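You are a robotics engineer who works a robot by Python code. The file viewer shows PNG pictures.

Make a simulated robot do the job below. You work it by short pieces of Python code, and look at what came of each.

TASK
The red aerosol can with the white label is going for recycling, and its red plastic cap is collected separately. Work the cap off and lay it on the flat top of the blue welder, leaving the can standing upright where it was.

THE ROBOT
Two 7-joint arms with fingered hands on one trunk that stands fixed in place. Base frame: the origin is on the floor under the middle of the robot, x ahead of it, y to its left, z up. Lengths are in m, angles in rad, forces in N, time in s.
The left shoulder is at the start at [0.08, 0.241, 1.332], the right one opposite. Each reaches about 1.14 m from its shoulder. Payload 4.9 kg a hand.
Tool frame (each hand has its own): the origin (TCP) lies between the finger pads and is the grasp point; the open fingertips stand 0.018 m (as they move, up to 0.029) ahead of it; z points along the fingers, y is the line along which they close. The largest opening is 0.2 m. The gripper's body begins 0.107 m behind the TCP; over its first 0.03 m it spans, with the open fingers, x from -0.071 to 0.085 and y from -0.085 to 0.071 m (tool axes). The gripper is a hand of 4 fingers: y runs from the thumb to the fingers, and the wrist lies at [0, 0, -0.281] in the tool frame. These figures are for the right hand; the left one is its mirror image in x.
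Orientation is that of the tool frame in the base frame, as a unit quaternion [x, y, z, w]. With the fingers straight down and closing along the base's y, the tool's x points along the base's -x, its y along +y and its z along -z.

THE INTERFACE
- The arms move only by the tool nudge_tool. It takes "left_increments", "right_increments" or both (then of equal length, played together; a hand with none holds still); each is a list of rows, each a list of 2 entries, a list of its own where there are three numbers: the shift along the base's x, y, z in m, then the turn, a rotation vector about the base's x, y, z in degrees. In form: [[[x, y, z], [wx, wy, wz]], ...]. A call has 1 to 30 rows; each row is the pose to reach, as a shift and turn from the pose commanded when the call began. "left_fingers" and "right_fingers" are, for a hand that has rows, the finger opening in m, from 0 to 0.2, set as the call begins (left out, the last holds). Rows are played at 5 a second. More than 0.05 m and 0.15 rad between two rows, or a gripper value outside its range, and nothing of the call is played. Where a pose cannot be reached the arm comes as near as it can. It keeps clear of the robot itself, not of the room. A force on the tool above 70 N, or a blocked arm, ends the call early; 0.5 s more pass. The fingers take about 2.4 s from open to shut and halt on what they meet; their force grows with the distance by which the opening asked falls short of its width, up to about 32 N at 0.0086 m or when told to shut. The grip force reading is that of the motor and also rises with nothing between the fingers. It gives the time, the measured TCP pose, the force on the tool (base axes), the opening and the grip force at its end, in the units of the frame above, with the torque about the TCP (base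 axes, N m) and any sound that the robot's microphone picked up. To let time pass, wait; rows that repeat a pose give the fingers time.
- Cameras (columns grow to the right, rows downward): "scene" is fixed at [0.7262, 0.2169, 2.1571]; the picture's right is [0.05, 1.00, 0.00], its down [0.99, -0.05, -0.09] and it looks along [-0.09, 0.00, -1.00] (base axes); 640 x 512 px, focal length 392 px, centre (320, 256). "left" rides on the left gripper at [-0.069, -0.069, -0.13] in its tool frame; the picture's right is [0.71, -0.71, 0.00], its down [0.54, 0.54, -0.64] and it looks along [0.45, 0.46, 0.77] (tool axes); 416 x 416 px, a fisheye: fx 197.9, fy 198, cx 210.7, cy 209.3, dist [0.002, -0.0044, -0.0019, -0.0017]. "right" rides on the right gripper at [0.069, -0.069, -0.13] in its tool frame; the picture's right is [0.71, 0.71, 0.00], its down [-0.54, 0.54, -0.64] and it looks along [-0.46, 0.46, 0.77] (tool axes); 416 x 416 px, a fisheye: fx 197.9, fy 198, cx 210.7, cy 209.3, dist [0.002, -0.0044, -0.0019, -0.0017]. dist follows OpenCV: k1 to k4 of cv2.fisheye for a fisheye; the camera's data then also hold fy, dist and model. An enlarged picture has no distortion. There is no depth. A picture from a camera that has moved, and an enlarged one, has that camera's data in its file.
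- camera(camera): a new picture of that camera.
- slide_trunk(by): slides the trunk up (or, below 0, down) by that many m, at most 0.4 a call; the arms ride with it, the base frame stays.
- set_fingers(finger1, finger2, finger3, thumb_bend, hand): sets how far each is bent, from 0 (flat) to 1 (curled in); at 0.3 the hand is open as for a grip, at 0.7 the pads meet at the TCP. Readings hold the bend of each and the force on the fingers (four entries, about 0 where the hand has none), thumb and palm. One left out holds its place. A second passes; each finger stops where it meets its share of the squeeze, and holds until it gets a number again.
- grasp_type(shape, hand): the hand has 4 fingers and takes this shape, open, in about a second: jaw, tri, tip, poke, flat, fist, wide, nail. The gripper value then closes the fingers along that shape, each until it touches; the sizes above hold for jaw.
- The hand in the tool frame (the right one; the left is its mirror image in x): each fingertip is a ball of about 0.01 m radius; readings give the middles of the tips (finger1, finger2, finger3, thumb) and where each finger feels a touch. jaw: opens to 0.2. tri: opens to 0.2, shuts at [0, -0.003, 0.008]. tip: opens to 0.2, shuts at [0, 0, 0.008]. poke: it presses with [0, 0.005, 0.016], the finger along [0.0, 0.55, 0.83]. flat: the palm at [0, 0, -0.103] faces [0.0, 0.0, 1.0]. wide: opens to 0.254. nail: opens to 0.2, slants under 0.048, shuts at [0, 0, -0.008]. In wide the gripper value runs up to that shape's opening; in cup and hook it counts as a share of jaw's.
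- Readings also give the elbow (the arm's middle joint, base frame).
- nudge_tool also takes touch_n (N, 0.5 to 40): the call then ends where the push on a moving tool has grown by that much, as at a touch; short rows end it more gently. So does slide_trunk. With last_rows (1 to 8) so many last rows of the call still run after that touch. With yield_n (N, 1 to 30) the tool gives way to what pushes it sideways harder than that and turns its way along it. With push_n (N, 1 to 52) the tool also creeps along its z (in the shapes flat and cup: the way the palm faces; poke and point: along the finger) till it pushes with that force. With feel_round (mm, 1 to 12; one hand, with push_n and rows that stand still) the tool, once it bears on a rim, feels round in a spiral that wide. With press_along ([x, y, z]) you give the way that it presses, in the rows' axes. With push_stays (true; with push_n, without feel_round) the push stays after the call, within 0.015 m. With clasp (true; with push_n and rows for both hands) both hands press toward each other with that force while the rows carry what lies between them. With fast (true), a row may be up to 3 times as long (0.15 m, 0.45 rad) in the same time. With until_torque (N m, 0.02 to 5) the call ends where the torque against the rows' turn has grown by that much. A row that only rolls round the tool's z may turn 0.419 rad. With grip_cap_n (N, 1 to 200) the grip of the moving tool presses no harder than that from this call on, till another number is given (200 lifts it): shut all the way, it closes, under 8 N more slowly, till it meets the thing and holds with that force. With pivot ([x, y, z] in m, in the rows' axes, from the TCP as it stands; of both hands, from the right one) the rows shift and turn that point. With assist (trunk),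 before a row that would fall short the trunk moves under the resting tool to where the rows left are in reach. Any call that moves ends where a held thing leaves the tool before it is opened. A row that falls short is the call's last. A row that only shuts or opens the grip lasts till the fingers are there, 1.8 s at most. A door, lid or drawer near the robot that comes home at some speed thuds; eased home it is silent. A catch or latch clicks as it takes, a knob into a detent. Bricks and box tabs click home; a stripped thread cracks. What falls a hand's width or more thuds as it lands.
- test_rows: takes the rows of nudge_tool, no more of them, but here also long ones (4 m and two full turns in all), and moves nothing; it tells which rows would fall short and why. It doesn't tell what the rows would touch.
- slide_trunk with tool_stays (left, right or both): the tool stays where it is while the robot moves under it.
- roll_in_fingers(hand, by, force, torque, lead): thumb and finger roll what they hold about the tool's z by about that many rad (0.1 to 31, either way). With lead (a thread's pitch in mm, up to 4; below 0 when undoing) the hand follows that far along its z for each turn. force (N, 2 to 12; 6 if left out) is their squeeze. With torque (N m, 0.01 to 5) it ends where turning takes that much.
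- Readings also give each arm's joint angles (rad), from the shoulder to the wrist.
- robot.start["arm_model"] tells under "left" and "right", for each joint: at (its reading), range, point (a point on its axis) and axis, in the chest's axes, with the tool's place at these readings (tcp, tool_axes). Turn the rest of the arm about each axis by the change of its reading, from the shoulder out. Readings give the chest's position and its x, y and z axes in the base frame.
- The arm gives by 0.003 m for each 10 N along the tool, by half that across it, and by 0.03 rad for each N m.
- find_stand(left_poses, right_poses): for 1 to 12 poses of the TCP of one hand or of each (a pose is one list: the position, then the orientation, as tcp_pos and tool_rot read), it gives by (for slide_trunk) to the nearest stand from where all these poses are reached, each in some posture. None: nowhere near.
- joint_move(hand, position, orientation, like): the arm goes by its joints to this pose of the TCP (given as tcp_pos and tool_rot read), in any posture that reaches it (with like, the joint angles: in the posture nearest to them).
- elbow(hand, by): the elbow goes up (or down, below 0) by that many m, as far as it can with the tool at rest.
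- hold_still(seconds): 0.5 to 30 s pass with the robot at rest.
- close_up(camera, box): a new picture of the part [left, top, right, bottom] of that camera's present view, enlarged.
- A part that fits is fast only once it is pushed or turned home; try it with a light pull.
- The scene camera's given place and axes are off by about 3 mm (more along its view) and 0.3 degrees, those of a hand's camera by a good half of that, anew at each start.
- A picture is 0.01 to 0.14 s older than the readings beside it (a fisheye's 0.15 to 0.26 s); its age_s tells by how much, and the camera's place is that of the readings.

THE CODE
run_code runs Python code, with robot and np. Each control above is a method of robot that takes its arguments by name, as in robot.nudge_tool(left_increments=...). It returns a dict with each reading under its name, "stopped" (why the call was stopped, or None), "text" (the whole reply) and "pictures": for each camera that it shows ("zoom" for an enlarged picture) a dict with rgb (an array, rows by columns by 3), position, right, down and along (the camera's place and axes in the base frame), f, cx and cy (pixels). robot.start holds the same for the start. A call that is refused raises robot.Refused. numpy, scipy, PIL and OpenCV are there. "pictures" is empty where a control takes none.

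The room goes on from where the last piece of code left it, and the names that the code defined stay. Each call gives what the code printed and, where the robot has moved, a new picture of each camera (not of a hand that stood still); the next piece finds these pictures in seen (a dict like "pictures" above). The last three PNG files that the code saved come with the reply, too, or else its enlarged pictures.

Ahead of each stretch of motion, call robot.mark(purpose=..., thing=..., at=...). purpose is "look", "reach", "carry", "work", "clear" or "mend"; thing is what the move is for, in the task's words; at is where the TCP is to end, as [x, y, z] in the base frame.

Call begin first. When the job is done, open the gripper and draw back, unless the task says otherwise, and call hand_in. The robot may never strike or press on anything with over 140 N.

Request:
begin()

```text
The code runs in /workdir/runs/start0.
time: 0.0
left_tcp_pos: [0.551, 0.6158, 1.2182]
left_tool_rot: [0.001, 1.0, -0.001, -0.001]
left_contact_force: [0.2, 0.1, 0.1]
left_wrist_torque: [0.03, -0.02, -0.01]
left_finger_gap: 0.2
left_finger_force: 0.0
left_shape: jaw
left_bend: [0.3, 0.3, 0.3, 0.3]
left_finger forces: [0.0, 0.1, 0.0, 0.1, 0.0, 0.0]
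left_fingertips: [[-0.1104, -0.0003, 0.0088], [-0.0002, 0.1096, 0.0082], [0.1104, -0.0002, 0.0077], [0.0005, -0.1099, 0.008]]
left_joint angles: [1.534, 1.866, -1.459, 1.735, -1.262, 1.627, -1.346]
left_elbow: [0.1342, 0.6672, 1.4666]
right_tcp_pos: [0.5732, -0.3661, 1.2471]
right_tool_rot: [0.0, 1.0, 0.0, 0.0]
right_contact_force: [-0.2, 0.8, -0.3]
right_wrist_torque: [-0.01, -0.02, 0.0]
right_finger_gap: 0.2
right_finger_force: 0.0
right_shape: jaw
right_bend: [0.3, 0.3, 0.3, 0.3]
right_finger forces: [0.0, 0.0, 0.1, 0.1, 0.0, 0.1]
right_fingertips: [[0.1094, 0.0006, 0.0083], [-0.0009, 0.1088, 0.008], [-0.1093, 0.0002, 0.0082], [-0.0001, -0.1105, 0.0075]]
right_joint angles: [-0.733, 1.85, 1.307, 1.981, 1.211, 1.691, 0.264]
right_elbow: [0.4267, 0.0142, 1.4663]
trunk travel left (down, up): [-0.35, 0.49]
chest position: [0.0056, 0.0033, 1.3321]
chest axes: [[1.0, 0.0, -0.0038], [0.0, 1.0, -0.0025], [0.0038, 0.0025, 1.0]]
at 0 s; pictures: scene, right, left
```

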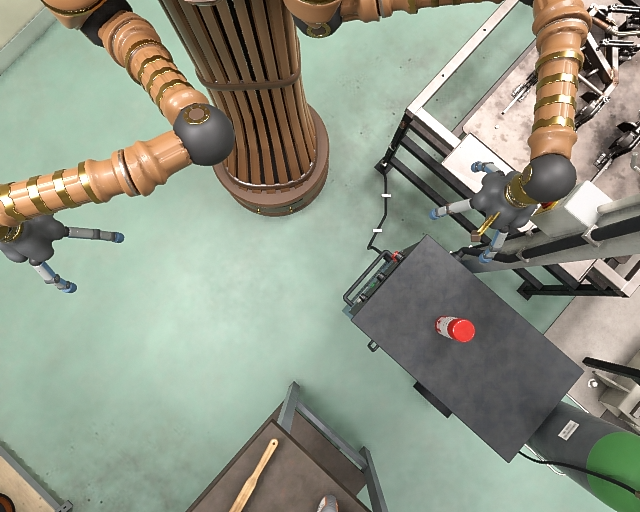

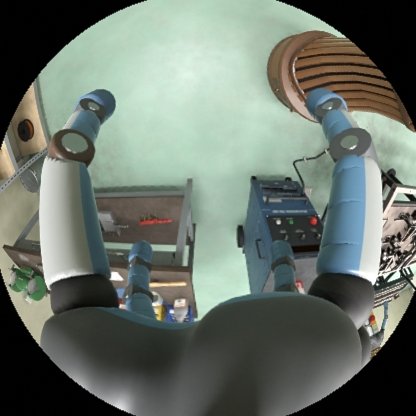

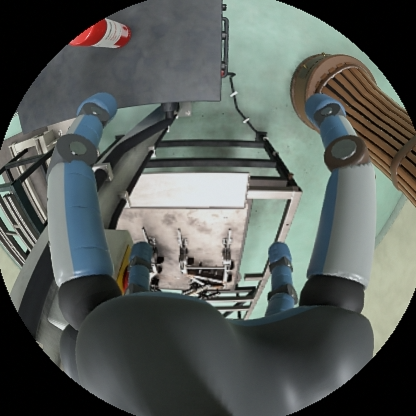

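```python
import json
print(robot.start.keys())
print(robot.start['arm_model'])
for k,v in robot.start['pictures'].items():
    print(k,{a:b for a,b in v.items() if a!='rgb'})
z1=robot.close_up(camera='scene',box=[410,280,510,380])
z2=robot.close_up(camera='left',box=[55,0,155,80])
z3=robot.close_up(camera='scene',box=[320,180,640,500])
for z in (z1,z2,z3):
    print({a:b for a,b in z['pictures']['zoom'].items() if a!='rgb'}, z['pictures']['zoom']['rgb'].shape)
```

```text
dict_keys(['stopped', 'text', 'time', 'left_tcp_pos', 'left_tool_rot', 'left_contact_force', 'left_wrist_torque', 'left_finger_gap', 'left_finger_force', 'left_shape', 'left_bend', 'left_finger forces', 'left_fingertips', 'left_joint angles', 'left_elbow', 'right_tcp_pos', 'right_tool_rot', 'right_contact_force', 'right_wrist_torque', 'right_finger_gap', 'right_finger_force', 'right_shape', 'right_bend', 'right_finger forces', 'right_fingertips', 'right_joint angles', 'right_elbow', 'trunk travel left (down, up)', 'chest position', 'chest axes', 'pictures', 'arm_model'])
{'left': {'at': [1.53502, 1.86646, -1.45875, 1.73416, -1.26275, 1.62682, -1.34565], 'range': [[-1.8675, 1.8675], [-1.15192, 2.16421], [-2.56563, 2.56563], [0.03491, 2.56563], [-2.86234, 2.86234], [-2.00713, 2.00713], [-3.00197, 3.00197]], 'point': [[0.0745, 0.2373, 0.1113], [0.0749, 0.2376, 0.001], [0.0794, 0.3657, 0.0405], [0.1308, 0.6619, 0.137], [0.2673, 0.6711, 0.1579], [0.5404, 0.6085, 0.1751], [0.5409, 0.6088, 0.1051]], 'axis': [[-0.0038, -0.0025, 1.0], [0.9994, -0.0358, 0.0037], [-0.0332, -0.9553, -0.2938], [0.1257, 0.2877, -0.9494], [-0.9729, 0.2229, -0.0613], [0.223, 0.9748, 0.0055], [-0.0065, -0.0042, 1.0]], 'slides': [False, False, False, False, False, False, False], 'tcp': [0.5423, 0.6097, -0.1056], 'tool_axes': [[-1.0, -0.0003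, -0.0065], [-0.0003, 1.0, 0.0042], [0.0065, 0.0042, -1.0]]}, 'right': {'at': [-0.73356, 1.85057, 1.30743, 1.9813, 1.21056, 1.69105, 0.26407], 'range': [[-1.8675, 1.8675], [-1.15192, 2.16421], [-2.56563, 2.56563], [0.03491, 2.56563], [-2.86234, 2.86234], [-2.00713, 2.00713], [-3.00197, 3.00197]], 'point': [[0.0745, -0.2446, 0.1101], [0.0749, -0.2443, -0.0002], [0.1705, -0.1581, 0.0374], [0.4182, 0.0114, 0.1356], [0.4892, -0.1035, 0.166], [0.5617, -0.3726, 0.199], [0.5622, -0.3723, 0.129]], 'axis': [[0.0038, 0.0025, -1.0], [0.6695, -0.7428, 0.0007], [0.7129, 0.6428, 0.2805], [0.3759, -0.0126, -0.9266], [0.2584, -0.9588, 0.1178], [0.9653, 0.2611, 0.0076], [0.0067, 0.004, -1.0]], 'slides': [False, False, False, False, False, False, False], 'tcp': [0.5636, -0.3715, -0.0817], 'tool_axes': [[-1.0, -0.0001, -0.0067], [-0.0001, 1.0, 0.004], [0.0067, 0.004, -1.0]]}}
scene {'position': array([0.7262, 0.2169, 2.1571]), 'right': array([0.0528, 0.9986, 0.    ]), 'down': array([ 0.9946, -0.0526, -0.09  ]), 'along': array([-0.0899,  0.0048, -0.9959]), 'f': 392.1, 'cx': 320.0, 'cy': 256.0, 'age_s': 0.116}
right {'position': array([ 0.5056, -0.4342,  1.3774]), 'right': array([-0.7077,  0.7065,  0.0009]), 'down': array([0.5416, 0.5417, 0.6428]), 'along': array([ 0.4537,  0.4554, -0.766 ]), 'f': 197.9, 'cx': 210.7, 'cy': 209.3, 'fy': 198.0, 'dist': array([ 0.002 , -0.0044, -0.0019, -0.0017]), 'model': 'fisheye', 'age_s': 0.195}
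left {'position': array([0.6202, 0.5463, 1.3491]), 'right': array([-0.7062, -0.708 ,  0.0017]), 'down': array([-0.5407,  0.5409,  0.6443]), 'along': array([-0.4571,  0.454 , -0.7648]), 'f': 197.9, 'cx': 210.7, 'cy': 209.3, 'fy': 198.0, 'dist': array([ 0.002 , -0.0044, -0.0019, -0.0017]), 'model': 'fisheye', 'age_s': 0.236}
{'position': array([0.7262, 0.2169, 2.1571]), 'right': array([0.0528, 0.9986, 0.    ]), 'down': array([ 0.9946, -0.0526, -0.09  ]), 'along': array([-0.0899,  0.0048, -0.9959]), 'f': 2007.8, 'cx': -396.8, 'cy': -122.9, 'age_s': 0.116} (512, 640, 3)
{'position': array([0.6202, 0.5463, 1.3491]), 'right': array([-0.7062, -0.708 ,  0.0017]), 'down': array([-0.5407,  0.5409,  0.6443]), 'along': array([-0.4571,  0.454 , -0.7648]), 'f': 230.7, 'cx': 494.6, 'cy': 494.6, 'age_s': 0.236} (416, 416, 3)
{'position': array([0.7262, 0.2169, 2.1571]), 'right': array([0.0528, 0.9986, 0.    ]), 'down': array([ 0.9946, -0.0526, -0.09  ]), 'along': array([-0.0899,  0.0048, -0.9959]), 'f': 627.4, 'cx': 128.0, 'cy': 121.6, 'age_s': 0.116} (512, 640, 3)
at 0 s; pictures: 002_zoom.png, 003_zoom.png, 004_zoom.png
```

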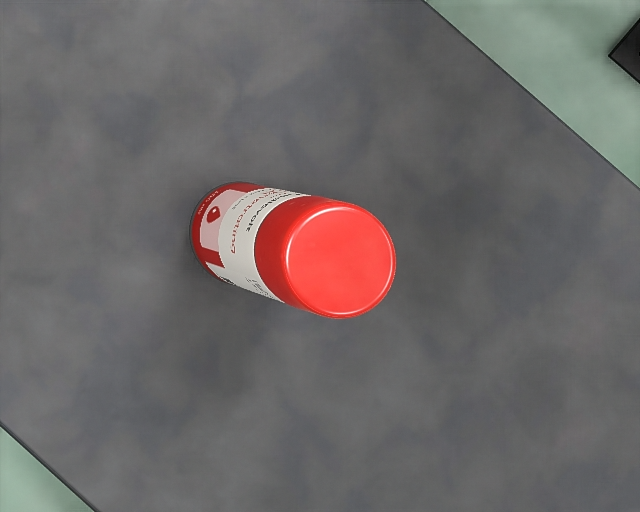

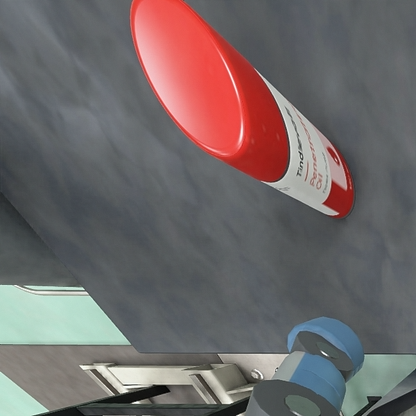

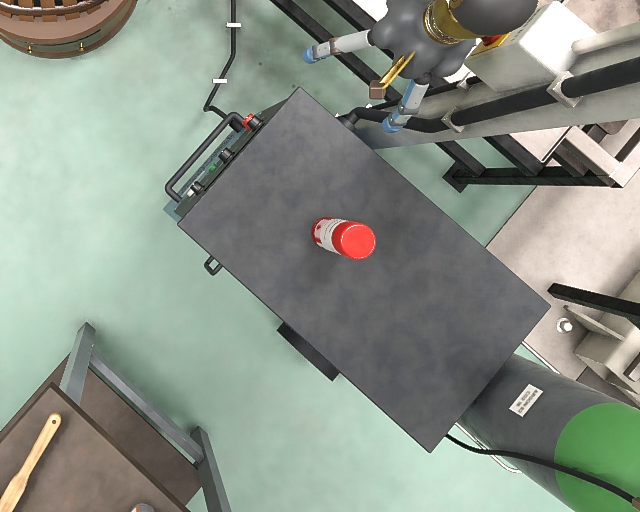

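```python
import cv2
from PIL import Image
from scipy.spatial.transform import Rotation as Rot
from scipy.optimize import least_squares
def ray(c,u,v):
    if c.get('model')=='fisheye':
        K=np.array([[c['f'],0,c['cx']],[0,c['fy'],c['cy']],[0,0,1.]])
        x,y=(u-c['cx'])/c['f'],(v-c['cy'])/c['fy']
        td=np.hypot(x,y); t=td; k=c['dist']
        for _ in range(20):
            t=td/(1+k[0]*t**2+k[1]*t**4+k[2]*t**6+k[3]*t**8)
        d=np.sin(t)*(x/td*c['right']+y/td*c['down'])+np.cos(t)*c['along']
    else:
        d=(u-c['cx'])/c['f']*c['right']+(v-c['cy'])/c['f']*c['down']+c['along']
    return np.array(c['position']),d/np.linalg.norm(d)
def proj(c,P):
    P=np.atleast_2d(P)-c['position']
    x,y,z=P@c['right'],P@c['down'],P@c['along']
    if c.get('model')=='fisheye':
        r=np.hypot(x,y);t=np.arctan2(r,z);k=c['dist']
        td=t*(1+k[0]*t**2+k[1]*t**4+k[2]*t**6+k[3]*t**8)
        return np.c_[c['cx']+c['f']*td*x/r,c['cy']+c['fy']*td*y/r]
    return np.c_[c['cx']+c['f']*x/z,c['cy']+c['f']*y/z]
def tri(*rs):
    A=np.zeros((3,3));b=np.zeros(3)
    for o,d in rs:
        M=np.eye(3)-np.outer(d,d);A+=M;b+=M@o
    p=np.linalg.solve(A,b)
    return p,[float(np.linalg.norm(np.cross(p-o,d))) for o,d in rs]
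def onz(c,u,v,z):
    o,d=ray(c,u,v);return o+d*(z-o[2])/d[2]
Z1,Z2,Z3=[z['pictures']['zoom'] for z in (z1,z2,z3)]
S0=robot.start['pictures']
print('cap top',tri(ray(Z1,341,262),ray(Z2,185,68)))
print('corner', tri(ray(Z3,302,87),ray(S0['left'],220,100)))
for nm,z in (('a',Z1),('b',Z2)):
    im=Image.fromarray(z['rgb']);im.resize((im.width*2,im.height*2),Image.LANCZOS).save(nm+'.png')
im=Image.fromarray(S0['left']['rgb']);im.resize((1248,1248),Image.LANCZOS).save('c.png')
```

```text
cap top (array([0.85816097, 0.61327695, 1.03825583]), [0.002913249931845867, 0.002913249931846171])
corner (array([0.55933152, 0.57863392, 0.8982034 ]), [0.0015664578006597564, 0.001566457800660075])
at 0 s; pictures: a.png, b.png, c.png
```

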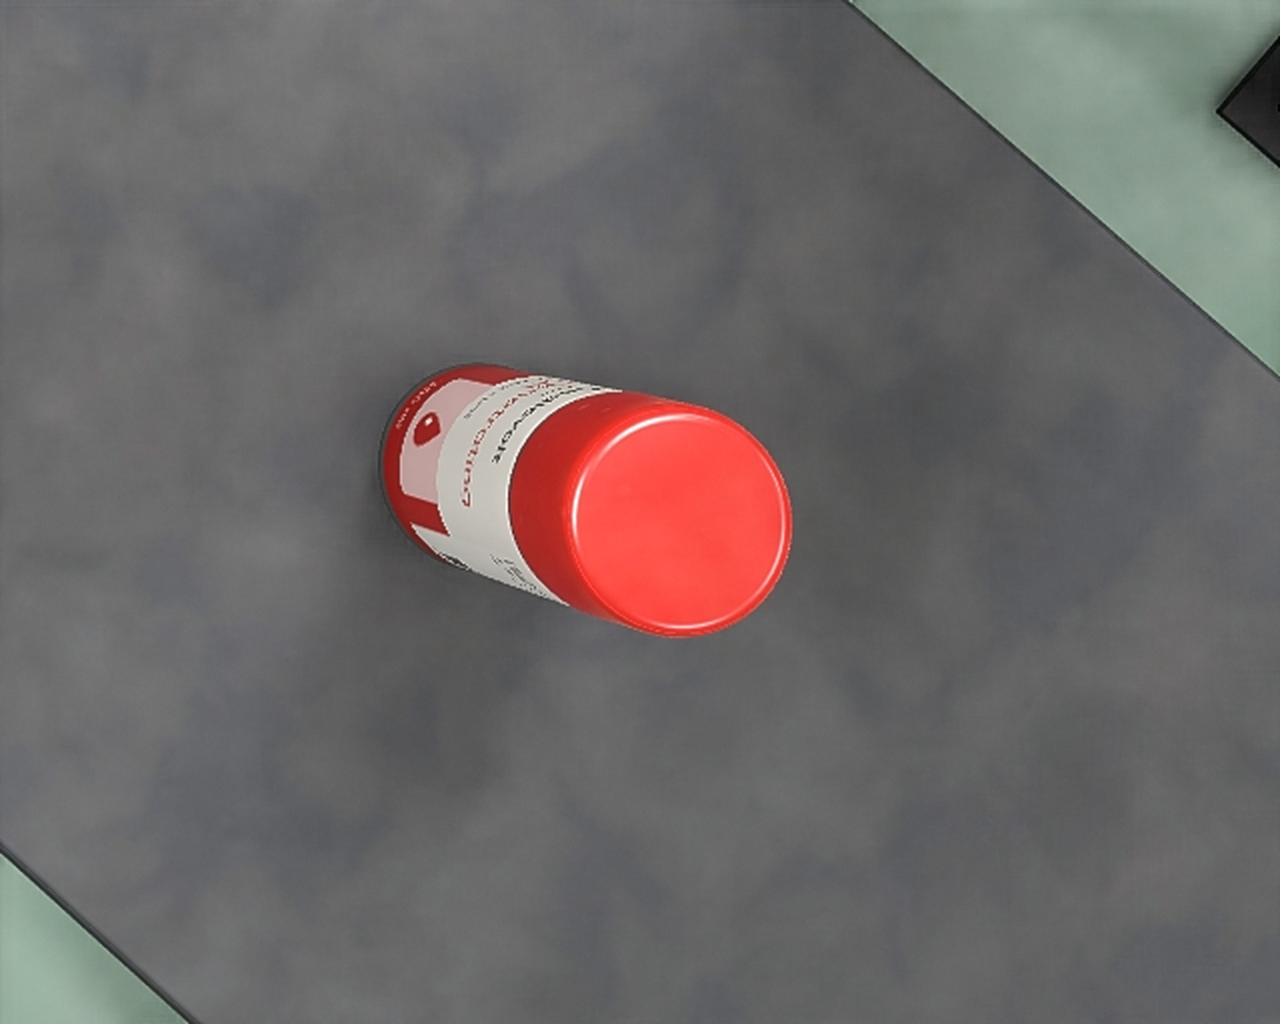

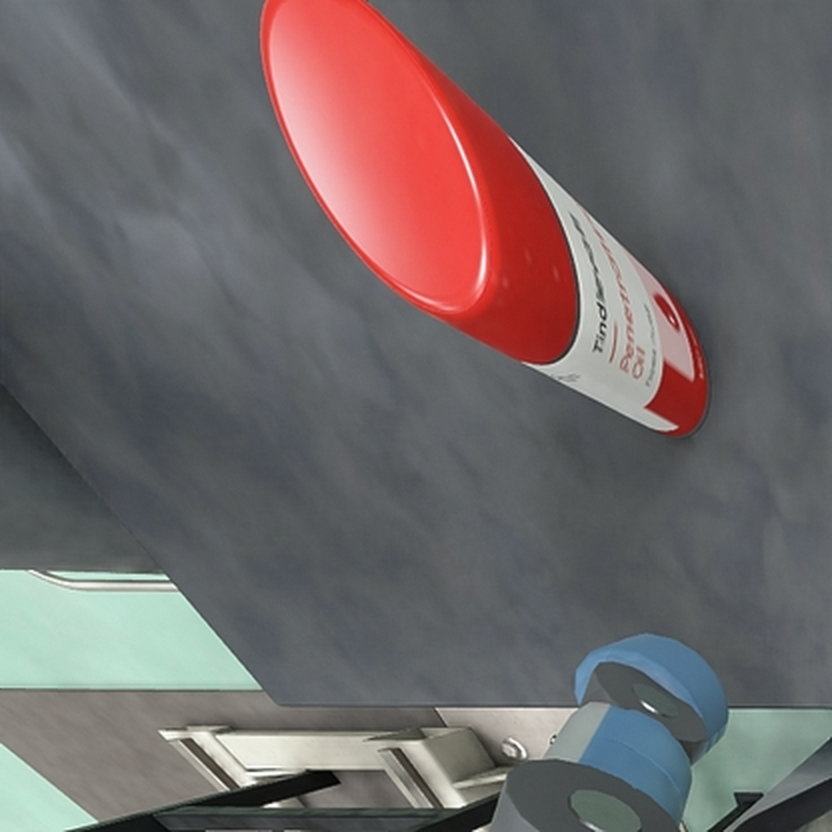

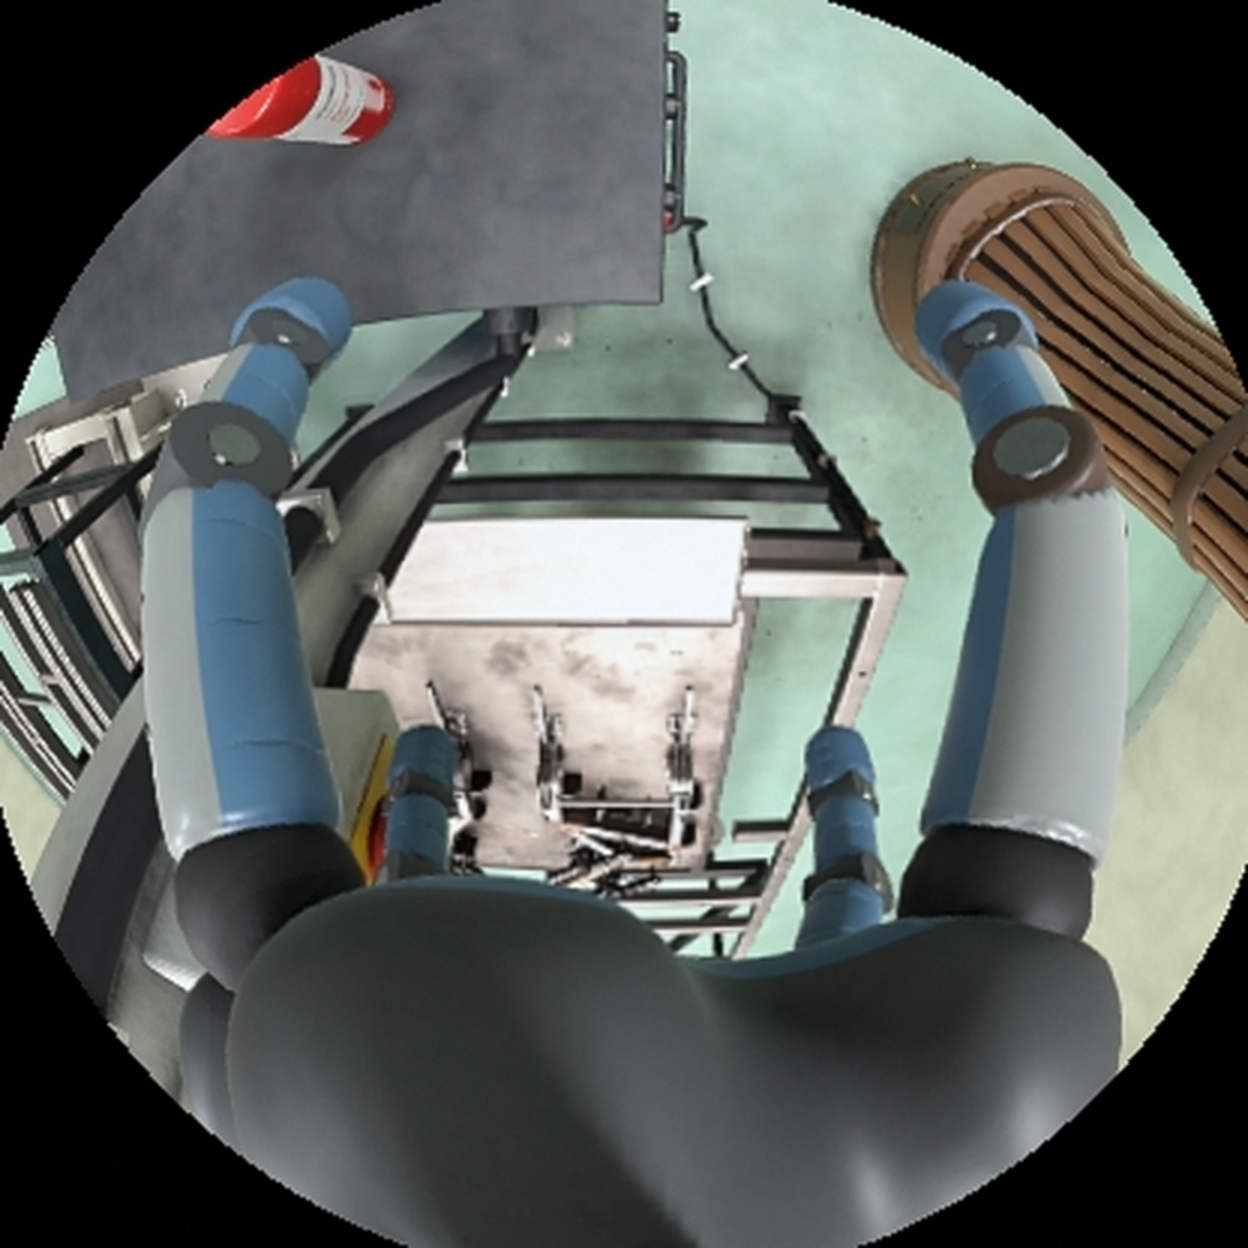

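```python
obs=[(Z1,'top',[(793,520),(760,440),(700,407),(760,605),(680,637)]),
(Z1,'hl',[(575,510),(680,415),(785,520),(680,627)]),
(Z1,'low',[(510,495),(530,430),(580,398),(520,545),(560,598)]),
(Z1,'base',[(380,460),(400,400),(450,368),(395,520),(430,552)]),
(Z2,'top',[(260,40),(275,130),(320,210),(390,285)]),
(Z2,'hl',[(487,260),(470,180),(430,90),(470,300)]),
(Z2,'low',[(578,300),(560,220),(520,150),(560,358)]),
(Z2,'base',[(712,385),(700,330),(690,433),(670,280)])]
def res(p):
    x,y,zt,zl,zb,r,rh=p;o=[]
    for c,k,pts in obs:
        z,rr={'top':(zt-0.003,r),'hl':(zt,rh),'low':(zl,r),'base':(zb,r)}[k]
        for u,v in pts:
            P=onz(c,u/2-.25,v/2-.25,z);o.append(np.hypot(P[0]-x,P[1]-y)-rr)
    return np.array(o)
s=least_squares(res,[.858,.613,1.04,.99,.84,.033,.03]);print(s.x.round(4),(s.fun*1000).round(1))
print('far corner',tri(ray(Z3,550,307),ray(Z2,139,352)))
zb=s.x[4]
for uv in [(302,87),(178,224),(430,452),(550,307)]: print(onz(Z3,*uv,zb).round(3))
print(onz(S0['left'],220,100,zb))
za=robot.close_up(camera='scene',box=[440,130,640,330])
zb_=robot.close_up(camera='right',box=[220,150,400,330])
zc=robot.close_up(camera='left',box=[0,100,200,340])
```

```text
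[0.8574 0.6157 1.0341 0.9869 0.8572 0.0326 0.03  ] [ 1.3  0.4 -1.2  1.4  0.3 -2.5 -1.8  0.5 -0.2 -2.4 -1.3 -1.7 -2.3 -0.5
 -2.8 -2.2 -1.8 -1.3 -0.9 -0.6  1.3 -0.2 -2.3  1.6  0.5  1.3  0.6  1.2
  2.   1.6  0.4  2.5  4.  -0.6  5.6]
far corner (array([1.03134149, 1.06071219, 0.85299194]), [0.0008339994279710057, 0.0008339994279709813])
[0.556 0.59  0.857]
[0.825 0.314 0.857]
[1.298 0.787 0.857]
[1.031 1.057 0.857]
[0.55207306 0.58164742 0.85720749]
at 0 s; pictures: 005_zoom.png, 006_zoom.png, 007_zoom.png
```

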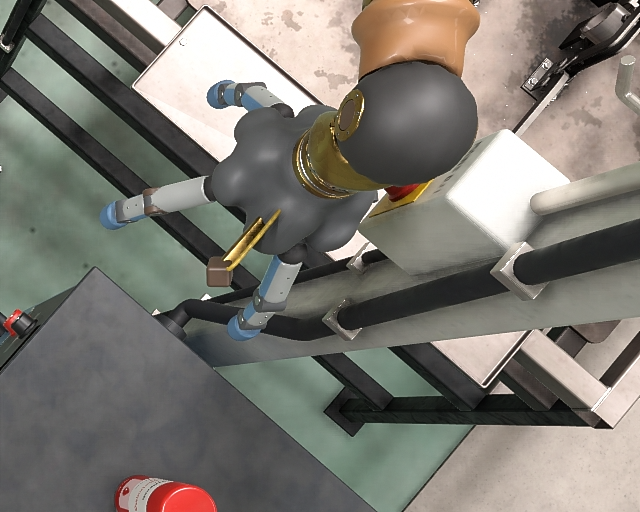

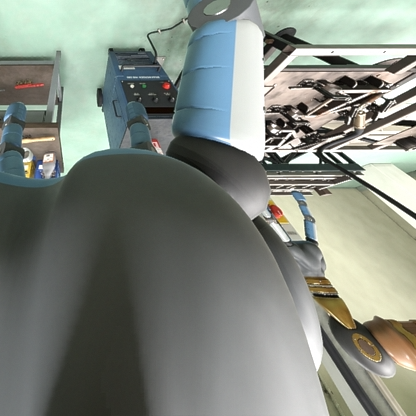

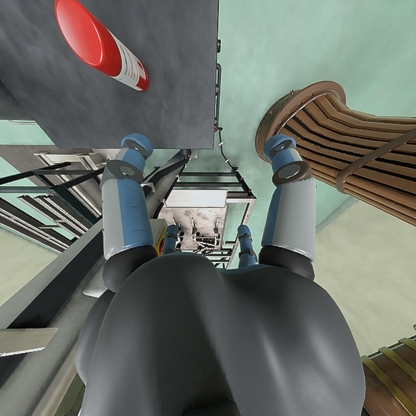

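```python
def Rside(hand,az,tilt):
    # hand rolled 45 deg (two fingers each side), camera on top; az heading, tilt below horizontal (deg)
    a,t=np.radians(az),np.radians(tilt)
    z=np.array([np.cos(a)*np.cos(t),np.sin(a)*np.cos(t),-np.sin(t)])
    up=np.array([np.cos(a)*np.sin(t),np.sin(a)*np.sin(t),np.cos(t)])
    s=np.cross(z,up)
    if hand=='right': x,y=(up+s)/2**.5,(-up+s)/2**.5
    else: x,y=(-up+s)/2**.5,(-up-s)/2**.5
    return Rot.from_matrix(np.c_[x,y,z])
def pose(p,R): return [float(v) for v in list(p)+list(R.as_quat())]
can=np.array([0.8574,0.6157])
shR=np.array([0.0805,-0.241]);shL=np.array([0.0805,0.241])
dR=can-shR;print(np.linalg.norm(dR),np.degrees(np.arctan2(dR[1],dR[0])))
dL=can-shL;print(np.linalg.norm(dL),np.degrees(np.arctan2(dL[1],dL[0])))
azR=np.degrees(np.arctan2(dR[1],dR[0]));azL=np.degrees(np.arctan2(dL[1],dL[0]))
uR=dR/np.linalg.norm(dR);uL=dL/np.linalg.norm(dL)
for back in (0.0,0.01,0.015,0.02,0.025,0.03,0.04):
    p=np.r_[can-uR*back,0.927]
    try:
        r=robot.find_stand(right_poses=[pose(p,Rside('right',azR,3))]);print(back,r['text'])
    except Exception as e: print(back,e)
for tilt in (5,12,20):
    r=robot.find_stand(left_poses=[pose(np.r_[can,0.93],Rside('left',azL,tilt))]);print('L',tilt,r['text'])
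```

```text
1.1565070254866592 47.79662806689456
0.8625391005629832 25.74808091399147
0.0 by: None
0.01 by: None
0.015 by: None
0.02 by: None
0.025 by: None
0.03 by: None
0.04 by: None
L 5 by: 0.0
L 12 by: 0.0
L 20 by: 0.0
at 0 s; pictures: scene
```

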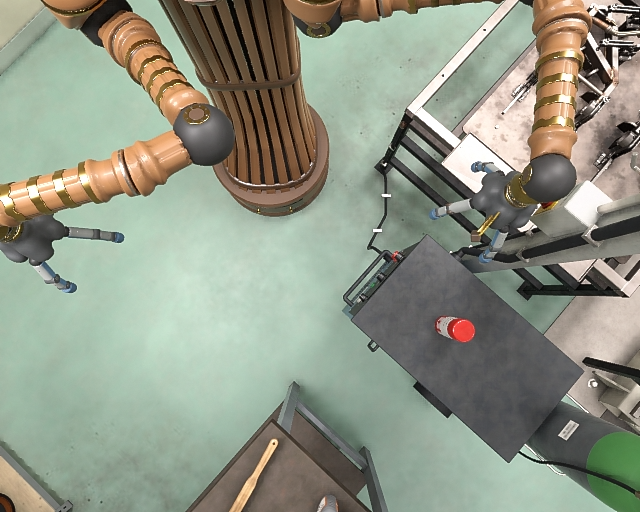

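```python
for back in (0.05,0.06,0.08,0.1,0.15):
    p=np.r_[can-uR*back,0.927]
    r=robot.find_stand(right_poses=[pose(p,Rside('right',azR,3))]);print(back,r['text'])
# cap placing spots
n=np.array([0.716,0.698]);n/=np.linalg.norm(n)
for dist in (0.95,0.97,0.985,1.0,1.02):
    out=[]
    for beta in (15,20,25,30,35,45):
        p=np.r_[shR+n*dist,0.895]
        r=robot.find_stand(right_poses=[pose(p,Rside('right',44.3,90-beta))]);out.append((beta,r['by']))
    print(dist,p.round(3),out)
```

```text
0.05 by: None
0.06 by: None
0.08 by: -0.3
0.1 by: -0.3
0.15 by: -0.3
0.95 [0.761 0.422 0.895] [(15, None), (20, None), (25, None), (30, -0.1), (35, -0.2), (45, -0.2)]
0.97 [0.775 0.436 0.895] [(15, None), (20, None), (25, None), (30, None), (35, -0.1), (45, -0.2)]
0.985 [0.786 0.447 0.895] [(15, None), (20, None), (25, None), (30, None), (35, None), (45, -0.2)]
1.0 [0.797 0.457 0.895] [(15, None), (20, None), (25, None), (30, None), (35, None), (45, -0.2)]
1.02 [0.811 0.471 0.895] [(15, None), (20, None), (25, None), (30, None), (35, None), (45, None)]
at 0 s; pictures: scene
```

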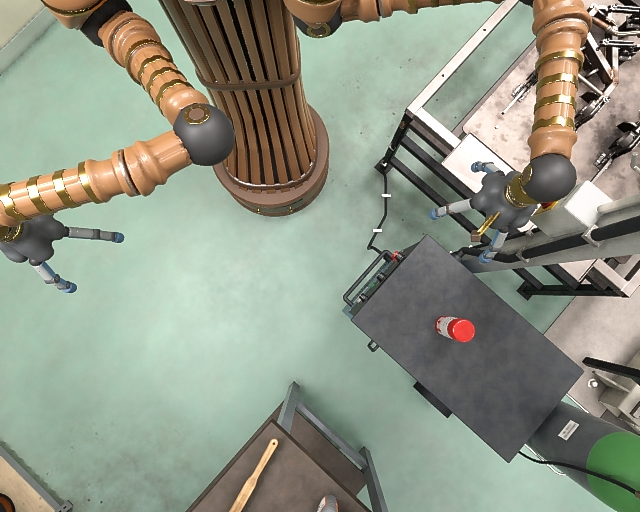

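```python
st=robot.start
def cur(hand,r=None):
    r=r or st
    return np.array(r[hand+'_tcp_pos']),Rot.from_quat(r[hand+'_tool_rot'])
def row(p0,R0,p,R):
    return [[float(v) for v in (np.array(p)-p0)],[float(v) for v in np.degrees((R*R0.inv()).as_rotvec())]]
p0,R0=cur('right')
for dist in (1.08,1.10,1.12,1.13,1.14,1.15):
    Rt=Rside('right',azR,3)
    pts=[np.r_[shR+uR*0.85,1.277],np.r_[shR+uR*dist,1.277]]
    r=robot.test_rows(right_increments=[row(p0,R0,p,Rt) for p in pts]);print(dist,r['text'],'\n')
```

```text
1.08 right hand would fall short: row 1, 2 (row 1: the arm would meet the robot's body; short by 0.504 m and 2.059 rad; another posture of the arm reaches the last pose; with assist the robot looks for a place from which the rows are in reach)
right fingertips at the last pose, as now bent (base frame): [[0.87, 0.516, 1.355], [0.864, 0.51, 1.201], [0.75, 0.613, 1.201], [0.755, 0.62, 1.355]] 

1.1 right hand would fall short: row 1, 2 (row 1: the arm would meet the robot's body; short by 0.504 m and 2.059 rad; another posture of the arm reaches the last pose; with assist the robot looks for a place from which the rows are in reach)
right fingertips at the last pose, as now bent (base frame): [[0.883, 0.531, 1.355], [0.878, 0.525, 1.201], [0.764, 0.628, 1.201], [0.769, 0.635, 1.355]] 

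1.12 right hand would fall short: row 1, 2 (row 1: the arm would meet the robot's body; short by 0.504 m and 2.059 rad; another posture of the arm reaches the last pose; with assist the robot looks for a place from which the rows are in reach)
right fingertips at the last pose, as now bent (base frame): [[0.897, 0.546, 1.355], [0.891, 0.54, 1.201], [0.777, 0.643, 1.201], [0.782, 0.65, 1.355]] 

1.13 right hand would fall short: row 1, 2 (row 1: the arm would meet the robot's body; short by 0.504 m and 2.059 rad; another posture of the arm reaches the last pose; with assist the robot looks for a place from which the rows are in reach)
right fingertips at the last pose, as now bent (base frame): [[0.903, 0.553, 1.355], [0.898, 0.547, 1.201], [0.784, 0.65, 1.201], [0.789, 0.657, 1.355]] 

1.14 right hand would fall short: row 1, 2 (row 1: the arm would meet the robot's body; short by 0.504 m and 2.059 rad; another posture of the arm reaches the last pose; with assist the robot looks for a place from which the rows are in reach)
right fingertips at the last pose, as now bent (base frame): [[0.91, 0.56, 1.355], [0.905, 0.554, 1.201], [0.79, 0.658, 1.201], [0.795, 0.664, 1.355]] 

1.15 right hand would fall short: row 1, 2 (row 1: the arm would meet the robot's body; short by 0.504 m and 2.059 rad; no clear posture reaches the last pose from here; with assist the robot looks for a place from which the rows are in reach)
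right fingertips at the last pose, as now bent (base frame): [[0.917, 0.568, 1.355], [0.911, 0.562, 1.201], [0.797, 0.665, 1.201], [0.802, 0.672, 1.355]]
at 0 s; pictures: scene
```

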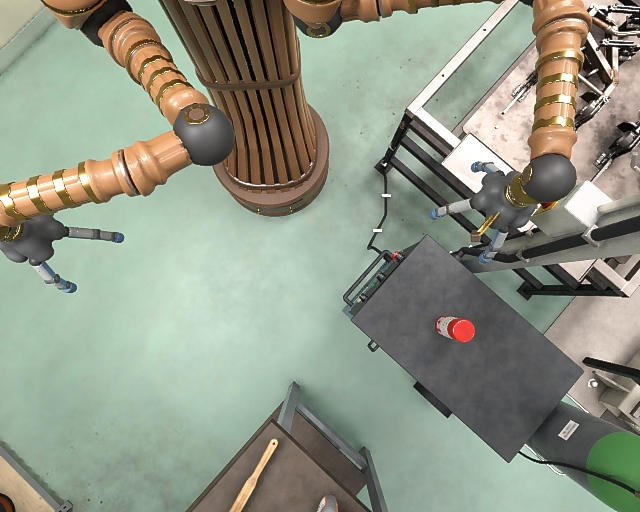

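```python
AM=robot.start['arm_model']
chestR=np.array(st['chest axes']).T; chestP=np.array(st['chest position'])
def fk(hand,q,cp=None,cR=None,full=False):
    cp=chestP if cp is None else cp; cR=chestR if cR is None else cR
    m=AM[hand];R=np.eye(3);t=np.zeros(3);pts=[]
    for i in range(7):
        a=np.array(m['axis'][i]);a/=np.linalg.norm(a);p=np.array(m['point'][i])
        pts.append(cp+cR@(R@p+t))
        Ri=Rot.from_rotvec(a*(q[i]-m['at'][i])).as_matrix()
        t=R@(p-Ri@p)+t;R=R@Ri
    P=cp+cR@(R@np.array(m['tcp'])+t);RR=Rot.from_matrix(cR@R@np.array(m['tool_axes']).T)
    return (P,RR,np.array(pts)) if full else (P,RR)
def ik(hand,p,R,q0,cp=None,w=0.003):
    rg=np.array(AM[hand]['range'])
    def f(q):
        P,RR=fk(hand,q,cp);return np.r_[P-p,0.3*(RR*R.inv()).as_rotvec(),w*(q-q0)]
    s=least_squares(f,np.clip(q0,rg[:,0]+.02,rg[:,1]-.02),bounds=(rg[:,0]+.01,rg[:,1]-.01))
    return s.x,np.linalg.norm(s.fun[:3]),np.linalg.norm(s.fun[3:6])/.3
qR=np.array(st['right_joint angles']);qL=np.array(st['left_joint angles'])
print(fk('right',qR)[0],fk('left',qL)[0])
def Rx(hand,az,tilt,k=0): return Rside(hand,az,tilt)*Rot.from_euler('z',90*k,degrees=True)
for k in (0,1,-1):
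    Rt=Rx('right',azR,5,k);print('k',k,'cam offset',Rt.apply([.069,-.069,0]).round(3))
    for dist in (1.05,1.10,1.13,1.14,1.145):
        q,e,er=ik('right',np.r_[shR+uR*dist,1.277],Rt,np.array([-0.9,1.6,1.3,0.5,1.2,0.3,0.3]))
        print(dist,q.round(2),round(e,4),round(er,3),fk('right',q,full=True)[2][3].round(3))
```

```text
[ 0.56901862 -0.3687584   1.24924574] [0.54762513 0.61174793 1.2225239 ]
k 0 cam offset [0.006 0.006 0.097]
1.05 [-1.36  1.65  1.78  1.13 -0.08 -0.58  0.63] 0.0001 0.0 [0.213 0.187 1.359]
1.1 [-1.22  1.62  1.79  0.83 -0.12 -0.42  0.67] 0.0001 0.001 [0.272 0.165 1.345]
1.13 [-0.86  1.54  1.7   0.04  1.75  0.06 -1.09] 0.0106 0.006 [0.404 0.07  1.312]
1.14 [-0.86  1.54  1.7   0.04  1.76  0.05 -1.1 ] 0.0007 0.005 [0.404 0.07  1.313]
1.145 [-0.86  1.54  1.7   0.04  1.77  0.05 -1.11] 0.0044 0.005 [0.404 0.07  1.313]
k 1 cam offset [ 0.072 -0.066  0.   ]
1.05 [-1.36  1.66  1.74  1.1   2.85  0.56 -0.73] 0.007 0.074 [0.215 0.186 1.366]
1.1 [-1.21  1.62  1.75  0.79  2.85  0.4  -0.7 ] 0.0049 0.045 [0.276 0.163 1.348]
1.13 [-1.08  1.56  1.66  0.5   2.85  0.26 -0.59] 0.0027 0.017 [0.329 0.133 1.325]
1.14 [-0.99  1.5   1.33  0.33  2.85  0.19 -0.26] 0.001 0.003 [0.36 0.11 1.31]
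1.145 [-0.88  1.54  1.76  0.09  2.14  0.06  0.03] 0.0032 0.002 [0.398 0.076 1.312]
k -1 cam offset [-0.072  0.066 -0.   ]
1.05 [-1.27  1.2   0.98  1.13 -0.06 -0.62 -0.05] 0.0001 0.0 [0.237 0.156 1.193]
1.1 [-1.15  1.29  0.95  0.83 -0.09 -0.46 -0.04] 0.0001 0.0 [0.288 0.144 1.233]
1.13 [-1.04  1.38  0.93  0.54 -0.13 -0.31  0.  ] 0.0 0.0 [0.333 0.125 1.27 ]
1.14 [-0.97  1.43  0.9   0.36 -0.18 -0.22  0.07] 0.0001 0.001 [0.36  0.109 1.293]
1.145 [-0.91  1.47  0.84  0.22 -0.24 -0.15  0.19] 0.0021 0.001 [0.379 0.094 1.313]
at 0 s; pictures: none, as the robot has not moved
```

```python
from scipy.spatial.transform import Slerp
from scipy.interpolate import CubicSpline, PchipInterpolator
offR=np.array(st['right_tcp_pos'])-fk('right',qR)[0]
def jpath(hand,qs,n,off,cp=None):
    qs=np.array(qs);t=np.linspace(0,1,len(qs));f=PchipInterpolator(t,qs)
    return [(fk(hand,f(s),cp)[0]+off,fk(hand,f(s),cp)[1]) for s in np.linspace(0,1,n+1)[1:]]
p0,R0=cur('right')
for k,qg in ((0,[-1.3,1.4,1.0,1.1,0,-0.6,1.4]),(1,[-1.3,1.4,1.0,1.1,0,-0.6,2.9]),(-1,[-1.3,1.4,1.0,1.1,0,-0.6,0])):
    Rt=Rx('right',azR,5,k)
    q,e,er=ik('right',np.r_[shR+uR*1.04,1.285]-offR,Rt,np.array(qg));print(k,q.round(2),e,er)
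    P=jpath('right',[qR,q],20,offR)
    P+=[(np.r_[shR+uR*d,1.277],Rt) for d in (1.06,1.08,1.10,1.12,1.13,1.135,1.14,1.145,1.15)]
    r=robot.test_rows(right_increments=[row(p0,R0,*x) for x in P]);print(r['text'],'\n')
    print(np.array([x[0] for x in P[:20:2]]).round(2).tolist())
```

```text
0 [-1.34  1.25  1.09  1.2  -0.08 -0.66  1.42] 8.401971308182852e-06 1.7266089398143243e-05
right hand would fall short: row 19, 20, 21, 22, 23, 24, 25, 26, 27, 28, 29 (row 19: joint 5 at its end (1 is at the shoulder); short by 0.036 m and 0.087 rad; no clear posture reaches the last pose from here; with assist the robot looks for a place from which the rows are in reach)
right fingertips at the last pose, as now bent (base frame): [[0.919, 0.57, 1.354], [0.91, 0.56, 1.201], [0.795, 0.663, 1.201], [0.804, 0.674, 1.355]] 

[[0.58, -0.39, 1.25], [0.62, -0.43, 1.29], [0.67, -0.44, 1.34], [0.74, -0.41, 1.41], [0.81, -0.33, 1.48], [0.88, -0.2, 1.53], [0.93, -0.04, 1.54], [0.93, 0.14, 1.52], [0.9, 0.32, 1.45], [0.83, 0.47, 1.35]]
1 [-1.35  1.26  1.12  1.2  -0.09 -0.66  2.96] 8.409870778438283e-06 2.501597077636196e-05
right hand would fall short: row 19, 20, 21, 22, 23, 24, 25, 26, 27, 28, 29 (row 19: joint 5 at its end (1 is at the shoulder); short by 0.023 m and 0.07 rad; no clear posture reaches the last pose from here; with assist the robot looks for a place from which the rows are in reach)
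right fingertips at the last pose, as now bent (base frame): [[0.91, 0.56, 1.201], [0.795, 0.663, 1.201], [0.804, 0.673, 1.354], [0.919, 0.569, 1.355]] 

[[0.58, -0.39, 1.25], [0.62, -0.42, 1.28], [0.67, -0.43, 1.34], [0.74, -0.4, 1.41], [0.82, -0.33, 1.47], [0.88, -0.2, 1.52], [0.93, -0.04, 1.53], [0.94, 0.14, 1.51], [0.9, 0.32, 1.45], [0.83, 0.47, 1.35]]
-1 [-1.32  1.21  1.01  1.2  -0.08 -0.66 -0.07] 8.525072133000808e-06 7.726703286749435e-06
right hand would fall short: row 15, 29 (row 15: the arm is stretched; short by 0.083 m and 5.271 rad; no clear posture reaches the last pose from here; with assist the robot looks for a place from which the rows are in reach)
right fingertips at the last pose, as now bent (base frame): [[0.804, 0.673, 1.354], [0.919, 0.57, 1.354], [0.91, 0.56, 1.201], [0.795, 0.664, 1.2]] 

[[0.58, -0.39, 1.25], [0.61, -0.43, 1.29], [0.67, -0.44, 1.35], [0.74, -0.41, 1.43], [0.81, -0.33, 1.5], [0.88, -0.2, 1.55], [0.92, -0.04, 1.56], [0.93, 0.14, 1.53], [0.9, 0.32, 1.46], [0.83, 0.47, 1.35]]
at 0 s; pictures: scene
```

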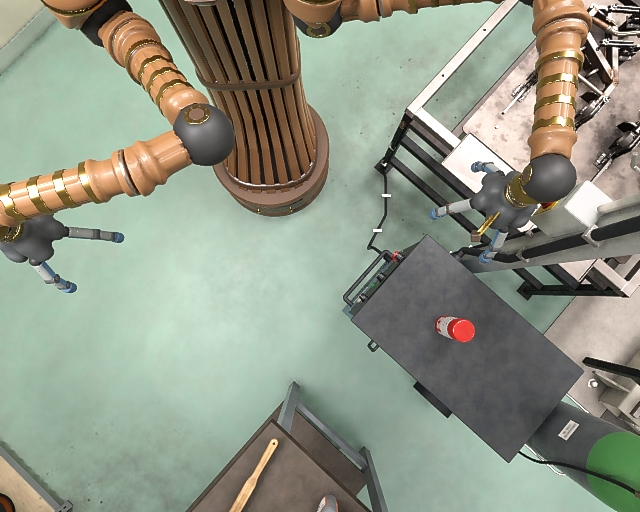

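```python
def rows_of(p0,R0,P):
    out=[];prev=np.zeros(3)
    for p,R in P:
        v=(R*R0.inv()).as_rotvec();n=np.linalg.norm(v)
        if n>1e-6:
            v2=v*(1-2*np.pi/n)
            if np.linalg.norm(v2-prev)<np.linalg.norm(v-prev): v=v2
        prev=v
        out.append([[float(x) for x in np.array(p)-p0],[float(x) for x in np.degrees(v)]])
    return out
def steps(p0,R0,P):
    a=[(p0,R0)]+list(P)
    return max(np.linalg.norm(a[i+1][0]-a[i][0]) for i in range(len(P))),max((a[i+1][1]*a[i][1].inv()).magnitude() for i in range(len(P)))
def swing(qg,n,zend,rg5=1.0):
    P=[];Q=[];q=qR.copy()
    for s in np.linspace(0,1,n+1)[1:]:
        ql=qR+(qg-qR)*s
        ql[4]=qR[4]+(qg[4]-qR[4])*min(1,s*rg5)
        zt=1.247+(zend-1.247)*(s*(2-s))
        def f(x):
            qq=np.r_[x,ql[4:]];p=fk('right',qq)[0]+offR
            return np.r_[10*(p[2]-zt),x-ql[:4]]
        x=least_squares(f,ql[:4]).x;q=np.r_[x,ql[4:]]
        p,R=fk('right',q);P.append((p+offR,R));Q.append(q)
    return P,np.array(Q)
p0,R0=cur('right')
for k in (-1,0):
  Rt=Rx('right',azR,5,k)
  pm=np.array([0.84,0.33,1.32]);Rm=Rx('right',40,5,k)
  qg,e,er=ik('right',pm-offR,Rm,np.array([-1.25,1.25,1.0,1.4,0,-0.6,0 if k else 1.5]));print(k,qg.round(2),fk('right',qg,full=True)[2][3].round(2))
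  for rg5 in (1,1.4):
    P,Q=swing(qg,22,1.32,rg5)
    print(steps(p0,R0,P))
    P2=P+[(np.r_[shR+uR*d,1.277],Rt) for d in (1.04,1.08,1.12,1.14,1.145)]
    r=robot.test_rows(right_increments=rows_of(p0,R0,P2));print(k,rg5,r['text'].split('\n')[0])
  print(np.array([x[0] for x in P[::2]]).round(2).tolist());print(Q[::3].round(2))
```

```text
-1 [-1.24  1.14  1.01  1.57 -0.04 -0.95 -0.07] [0.25 0.14 1.16]
(np.float64(0.07796356066740158), 0.2235711285289657)
-1 1 right hand would fall short: row 23 (row 23: the arm would meet the other arm; short by 0.19 m and 0.244 rad; another posture of the arm reaches the last pose; with assist the robot looks for a place from which the rows are in reach)
(np.float64(0.07574644955033302), 0.23679232692345306)
-1 1.4 right hand would fall short: row 23, 24 (row 23: the arm would meet the other arm; short by 0.211 m and 0.244 rad; another posture of the arm reaches the last pose; with assist the robot looks for a place from which the rows are in reach)
[[0.57, -0.4, 1.25], [0.57, -0.45, 1.27], [0.59, -0.48, 1.28], [0.64, -0.49, 1.29], [0.73, -0.46, 1.3], [0.83, -0.38, 1.31], [0.91, -0.26, 1.31], [0.96, -0.12, 1.32], [0.96, 0.03, 1.32], [0.93, 0.16, 1.32], [0.88, 0.28, 1.32]]
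[[-0.76  1.82  1.29  1.96  1.13  1.57  0.25]
 [-0.83  1.7   1.32  1.92  0.89  1.21  0.2 ]
 [-0.89  1.57  1.42  1.87  0.65  0.85  0.16]
 [-0.96  1.42  1.48  1.76  0.41  0.49  0.11]
 [-1.03  1.26  1.42  1.66  0.17  0.13  0.07]
 [-1.1   1.17  1.27  1.6  -0.04 -0.23  0.02]
 [-1.17  1.14  1.13  1.58 -0.04 -0.59 -0.02]
 [-1.24  1.14  1.01  1.57 -0.04 -0.95 -0.07]]
0 [-1.25  1.16  1.04  1.57 -0.05 -0.95  1.47] [0.25 0.14 1.17]
(np.float64(0.07716975782841556), 0.19518994890927113)
0 1 right hand would fall short: row 20, 21, 22, 23, 24, 25, 26, 27 (row 20: joint 5 at its end (1 is at the shoulder); short by 0.04 m and 0.105 rad; another posture of the arm reaches the last pose; with assist the robot looks for a place from which the rows are in reach)
(np.float64(0.0750093214918675), 0.20320831699129477)
0 1.4 right hand would fall short: row 22, 23, 24, 25 (row 22: the arm would meet the robot's body; short by 0.008 m and 0.017 rad; another posture of the arm reaches the last pose; with assist the robot looks for a place from which the rows are in reach)
[[0.57, -0.4, 1.25], [0.57, -0.45, 1.27], [0.59, -0.48, 1.28], [0.64, -0.49, 1.29], [0.73, -0.46, 1.3], [0.83, -0.38, 1.31], [0.91, -0.26, 1.31], [0.96, -0.12, 1.32], [0.96, 0.02, 1.32], [0.93, 0.16, 1.32], [0.88, 0.28, 1.32]]
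[[-0.76  1.82  1.29  1.96  1.13  1.57  0.32]
 [-0.83  1.7   1.32  1.92  0.89  1.21  0.48]
 [-0.9   1.58  1.42  1.87  0.65  0.85  0.65]
 [-0.97  1.43  1.48  1.76  0.41  0.49  0.81]
 [-1.04  1.28  1.43  1.66  0.17  0.13  0.98]
 [-1.11  1.19  1.29  1.61 -0.05 -0.23  1.14]
 [-1.18  1.16  1.16  1.58 -0.05 -0.59  1.31]
 [-1.25  1.16  1.04  1.57 -0.05 -0.95  1.47]]
at 0 s; pictures: scene
```

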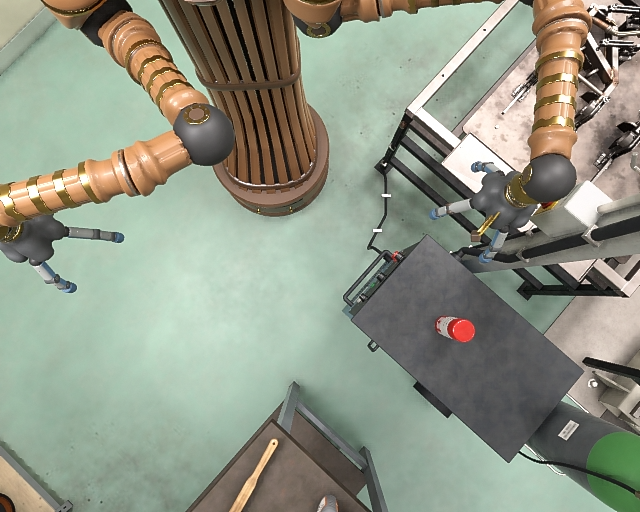

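```python
offL=np.array(st['left_tcp_pos'])-fk('left',qL)[0]
beta=18
RLg=Rx('left',azL,90-beta,0);zL=RLg.apply([0,0,1])
capc=np.r_[can,1.016]
pLg=capc-0.015*zL;pLh=pLg-0.09*zL
low=chestP+[0,0,-0.35]
q=qL.copy()
for nm,p,cp in (('hover hi',pLh,chestP),('hover mid',pLh,chestP+[0,0,-.18]),('hover low',pLh,low),('grip',pLg,low),('pull',pLg+[0,0,.06],low)):
    q,e,er=ik('left',p-offL,RLg,q,cp);pts=fk('left',q,cp,full=True)[2]
    print(nm,p.round(3),q.round(2),round(e,4),pts[3].round(2),round(np.linalg.norm(pts[5]-pts[1]),3))
# right swing, optimised
pm=np.array([0.85,0.32,1.32]);Rm=Rx('right',42,5,-1)
qg,e,er=ik('right',pm-offR,Rm,np.array([-1.25,1.2,1.0,1.4,0,-0.8,0]));print(qg.round(2))
N=10
def unpack(x): return np.vstack([qR,x.reshape(N-1,7),qg])
def cost(x):
    Q=unpack(x);F=[fk('right',q,full=True) for q in Q]
    Pp=np.array([f[0] for f in F]);o=[np.diff(Pp,axis=0).ravel()*6,np.diff(Q,axis=0).ravel()*0.8,np.diff(Pp,2,axis=0).ravel()*6,np.diff(Q,2,axis=0).ravel()*1.5]
    o.append([2*(F[i+1][1]*F[i][1].inv()).magnitude() for i in range(N)])
    o.append([20*max(0,0.30-np.hypot(*f[2][3][:2])) for f in F])
    o.append([2*np.exp(-(q[5]/0.5)**2)*q[4] for q in Q])
    return np.concatenate([np.ravel(a) for a in o])
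x0=np.array([qR+(qg-qR)*s for s in np.linspace(0,1,N+1)[1:-1]]).ravel()
Q=unpack(least_squares(cost,x0,max_nfev=25).x);print(Q.round(2))
def resample(p0,R0,P,n):
    a=[(p0,R0)]+list(P)
    d=np.r_[0,np.cumsum([max(np.linalg.norm(a[i+1][0]-a[i][0])/.05,(a[i+1][1]*a[i][1].inv()).magnitude()/.15) for i in range(len(P))])]
    t=np.linspace(0,1,n+1)[1:]
    w=np.ones(n);w[0]=.5;w[1]=.85;w[-1]=.4;w[-2]=.7;w[-3]=.9
    t=np.cumsum(w)/w.sum()*d[-1];t[-1]=d[-1]
    pp=np.array([x[0] for x in a]);sl=Slerp(d,Rot.concatenate([x[1] for x in a]))
    return [(np.array([np.interp(s,d,pp[:,j]) for j in range(3)]),sl(s)) for s in t],d[-1]
PR,L=resample(p0,R0,jpath('right',Q,120,offR),28);print(L,steps(p0,R0,PR))
print(np.array([x[0] for x in PR[::2]]).round(2).tolist())
def line(p0,R0,p1,R1,n):
    sl=Slerp([0,1],Rot.concatenate([R0,R1]));o=[]
    for t in np.linspace(0,1,n+1)[1:]:
        s=t*t*(3-2*t);o.append((p0+(np.array(p1)-p0)*s,sl(s)))
    return o
pl0,Rl0=cur('left')
PL=line(pl0,Rl0,pLh,RLg,28);print(steps(pl0,Rl0,PL))
r=robot.test_rows(right_increments=rows_of(p0,R0,PR),left_increments=rows_of(pl0,Rl0,PL));print(r['text'])
```

```text
hover hi [0.828 0.602 1.116] [ 1.06  1.69 -1.62  1.28 -1.64  1.32 -0.1 ] 0.0 [0.33 0.61 1.39] 0.741
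hover mid [0.828 0.602 1.116] [ 1.    1.88 -1.49  1.11 -1.5   1.51 -0.21] 0.0 [0.34 0.58 1.29] 0.775
hover low [0.828 0.602 1.116] [ 0.8   2.06 -1.46  0.64 -1.45  1.73 -0.44] 0.0001 [0.38 0.49 1.2 ] 0.842
grip [0.853 0.614 1.03 ] [ 0.84  1.96 -1.49  0.75 -1.48  1.62 -0.39] 0.0 [0.39 0.52 1.16] 0.83
pull [0.853 0.614 1.09 ] [ 0.7   2.03 -1.5   0.48 -1.49  1.7  -0.53] 0.0001 [0.41 0.47 1.18] 0.855
[-1.19  1.13  0.99  1.56  0.02 -1.   -0.09]
[[-0.73  1.85  1.31  1.98  1.21  1.69  0.26]
 [-0.94  1.82  1.33  1.84  1.06  1.49  0.32]
 [-1.1   1.78  1.37  1.71  0.89  1.29  0.36]
 [-1.2   1.72  1.43  1.6   0.7   1.09  0.37]
 [-1.27  1.64  1.48  1.52  0.49  0.88  0.36]
 [-1.3   1.56  1.51  1.47  0.29  0.65  0.34]
 [-1.31  1.48  1.49  1.46  0.13  0.37  0.29]
 [-1.29  1.38  1.41  1.48  0.03  0.04  0.21]
 [-1.27  1.28  1.3   1.51  0.   -0.32  0.12]
 [-1.23  1.2   1.15  1.55  0.   -0.67  0.02]
 [-1.19  1.13  0.99  1.56  0.02 -1.   -0.09]]
28.102235844548797 (np.float64(0.03410412972135821), 0.15997471831731266)
[[0.58, -0.36, 1.25], [0.63, -0.31, 1.26], [0.67, -0.27, 1.27], [0.71, -0.22, 1.28], [0.75, -0.18, 1.3], [0.79, -0.13, 1.31], [0.83, -0.07, 1.32], [0.87, -0.03, 1.33], [0.9, 0.03, 1.33], [0.93, 0.09, 1.34], [0.93, 0.15, 1.34], [0.92, 0.21, 1.34], [0.89, 0.26, 1.33], [0.86, 0.31, 1.32]]
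(np.float64(0.015819750425617167), 0.06799595587133891)
every row is in reach
left fingertips at the last pose, as now bent (base frame): [[0.862, 0.704, 1.135], [0.729, 0.639, 1.087], [0.797, 0.499, 1.086], [0.93, 0.564, 1.134]]
right fingertips at the last pose, as now bent (base frame): [[0.808, 0.387, 1.397], [0.911, 0.272, 1.397], [0.901, 0.263, 1.244], [0.797, 0.378, 1.243]]
at 0 s; pictures: scene
```

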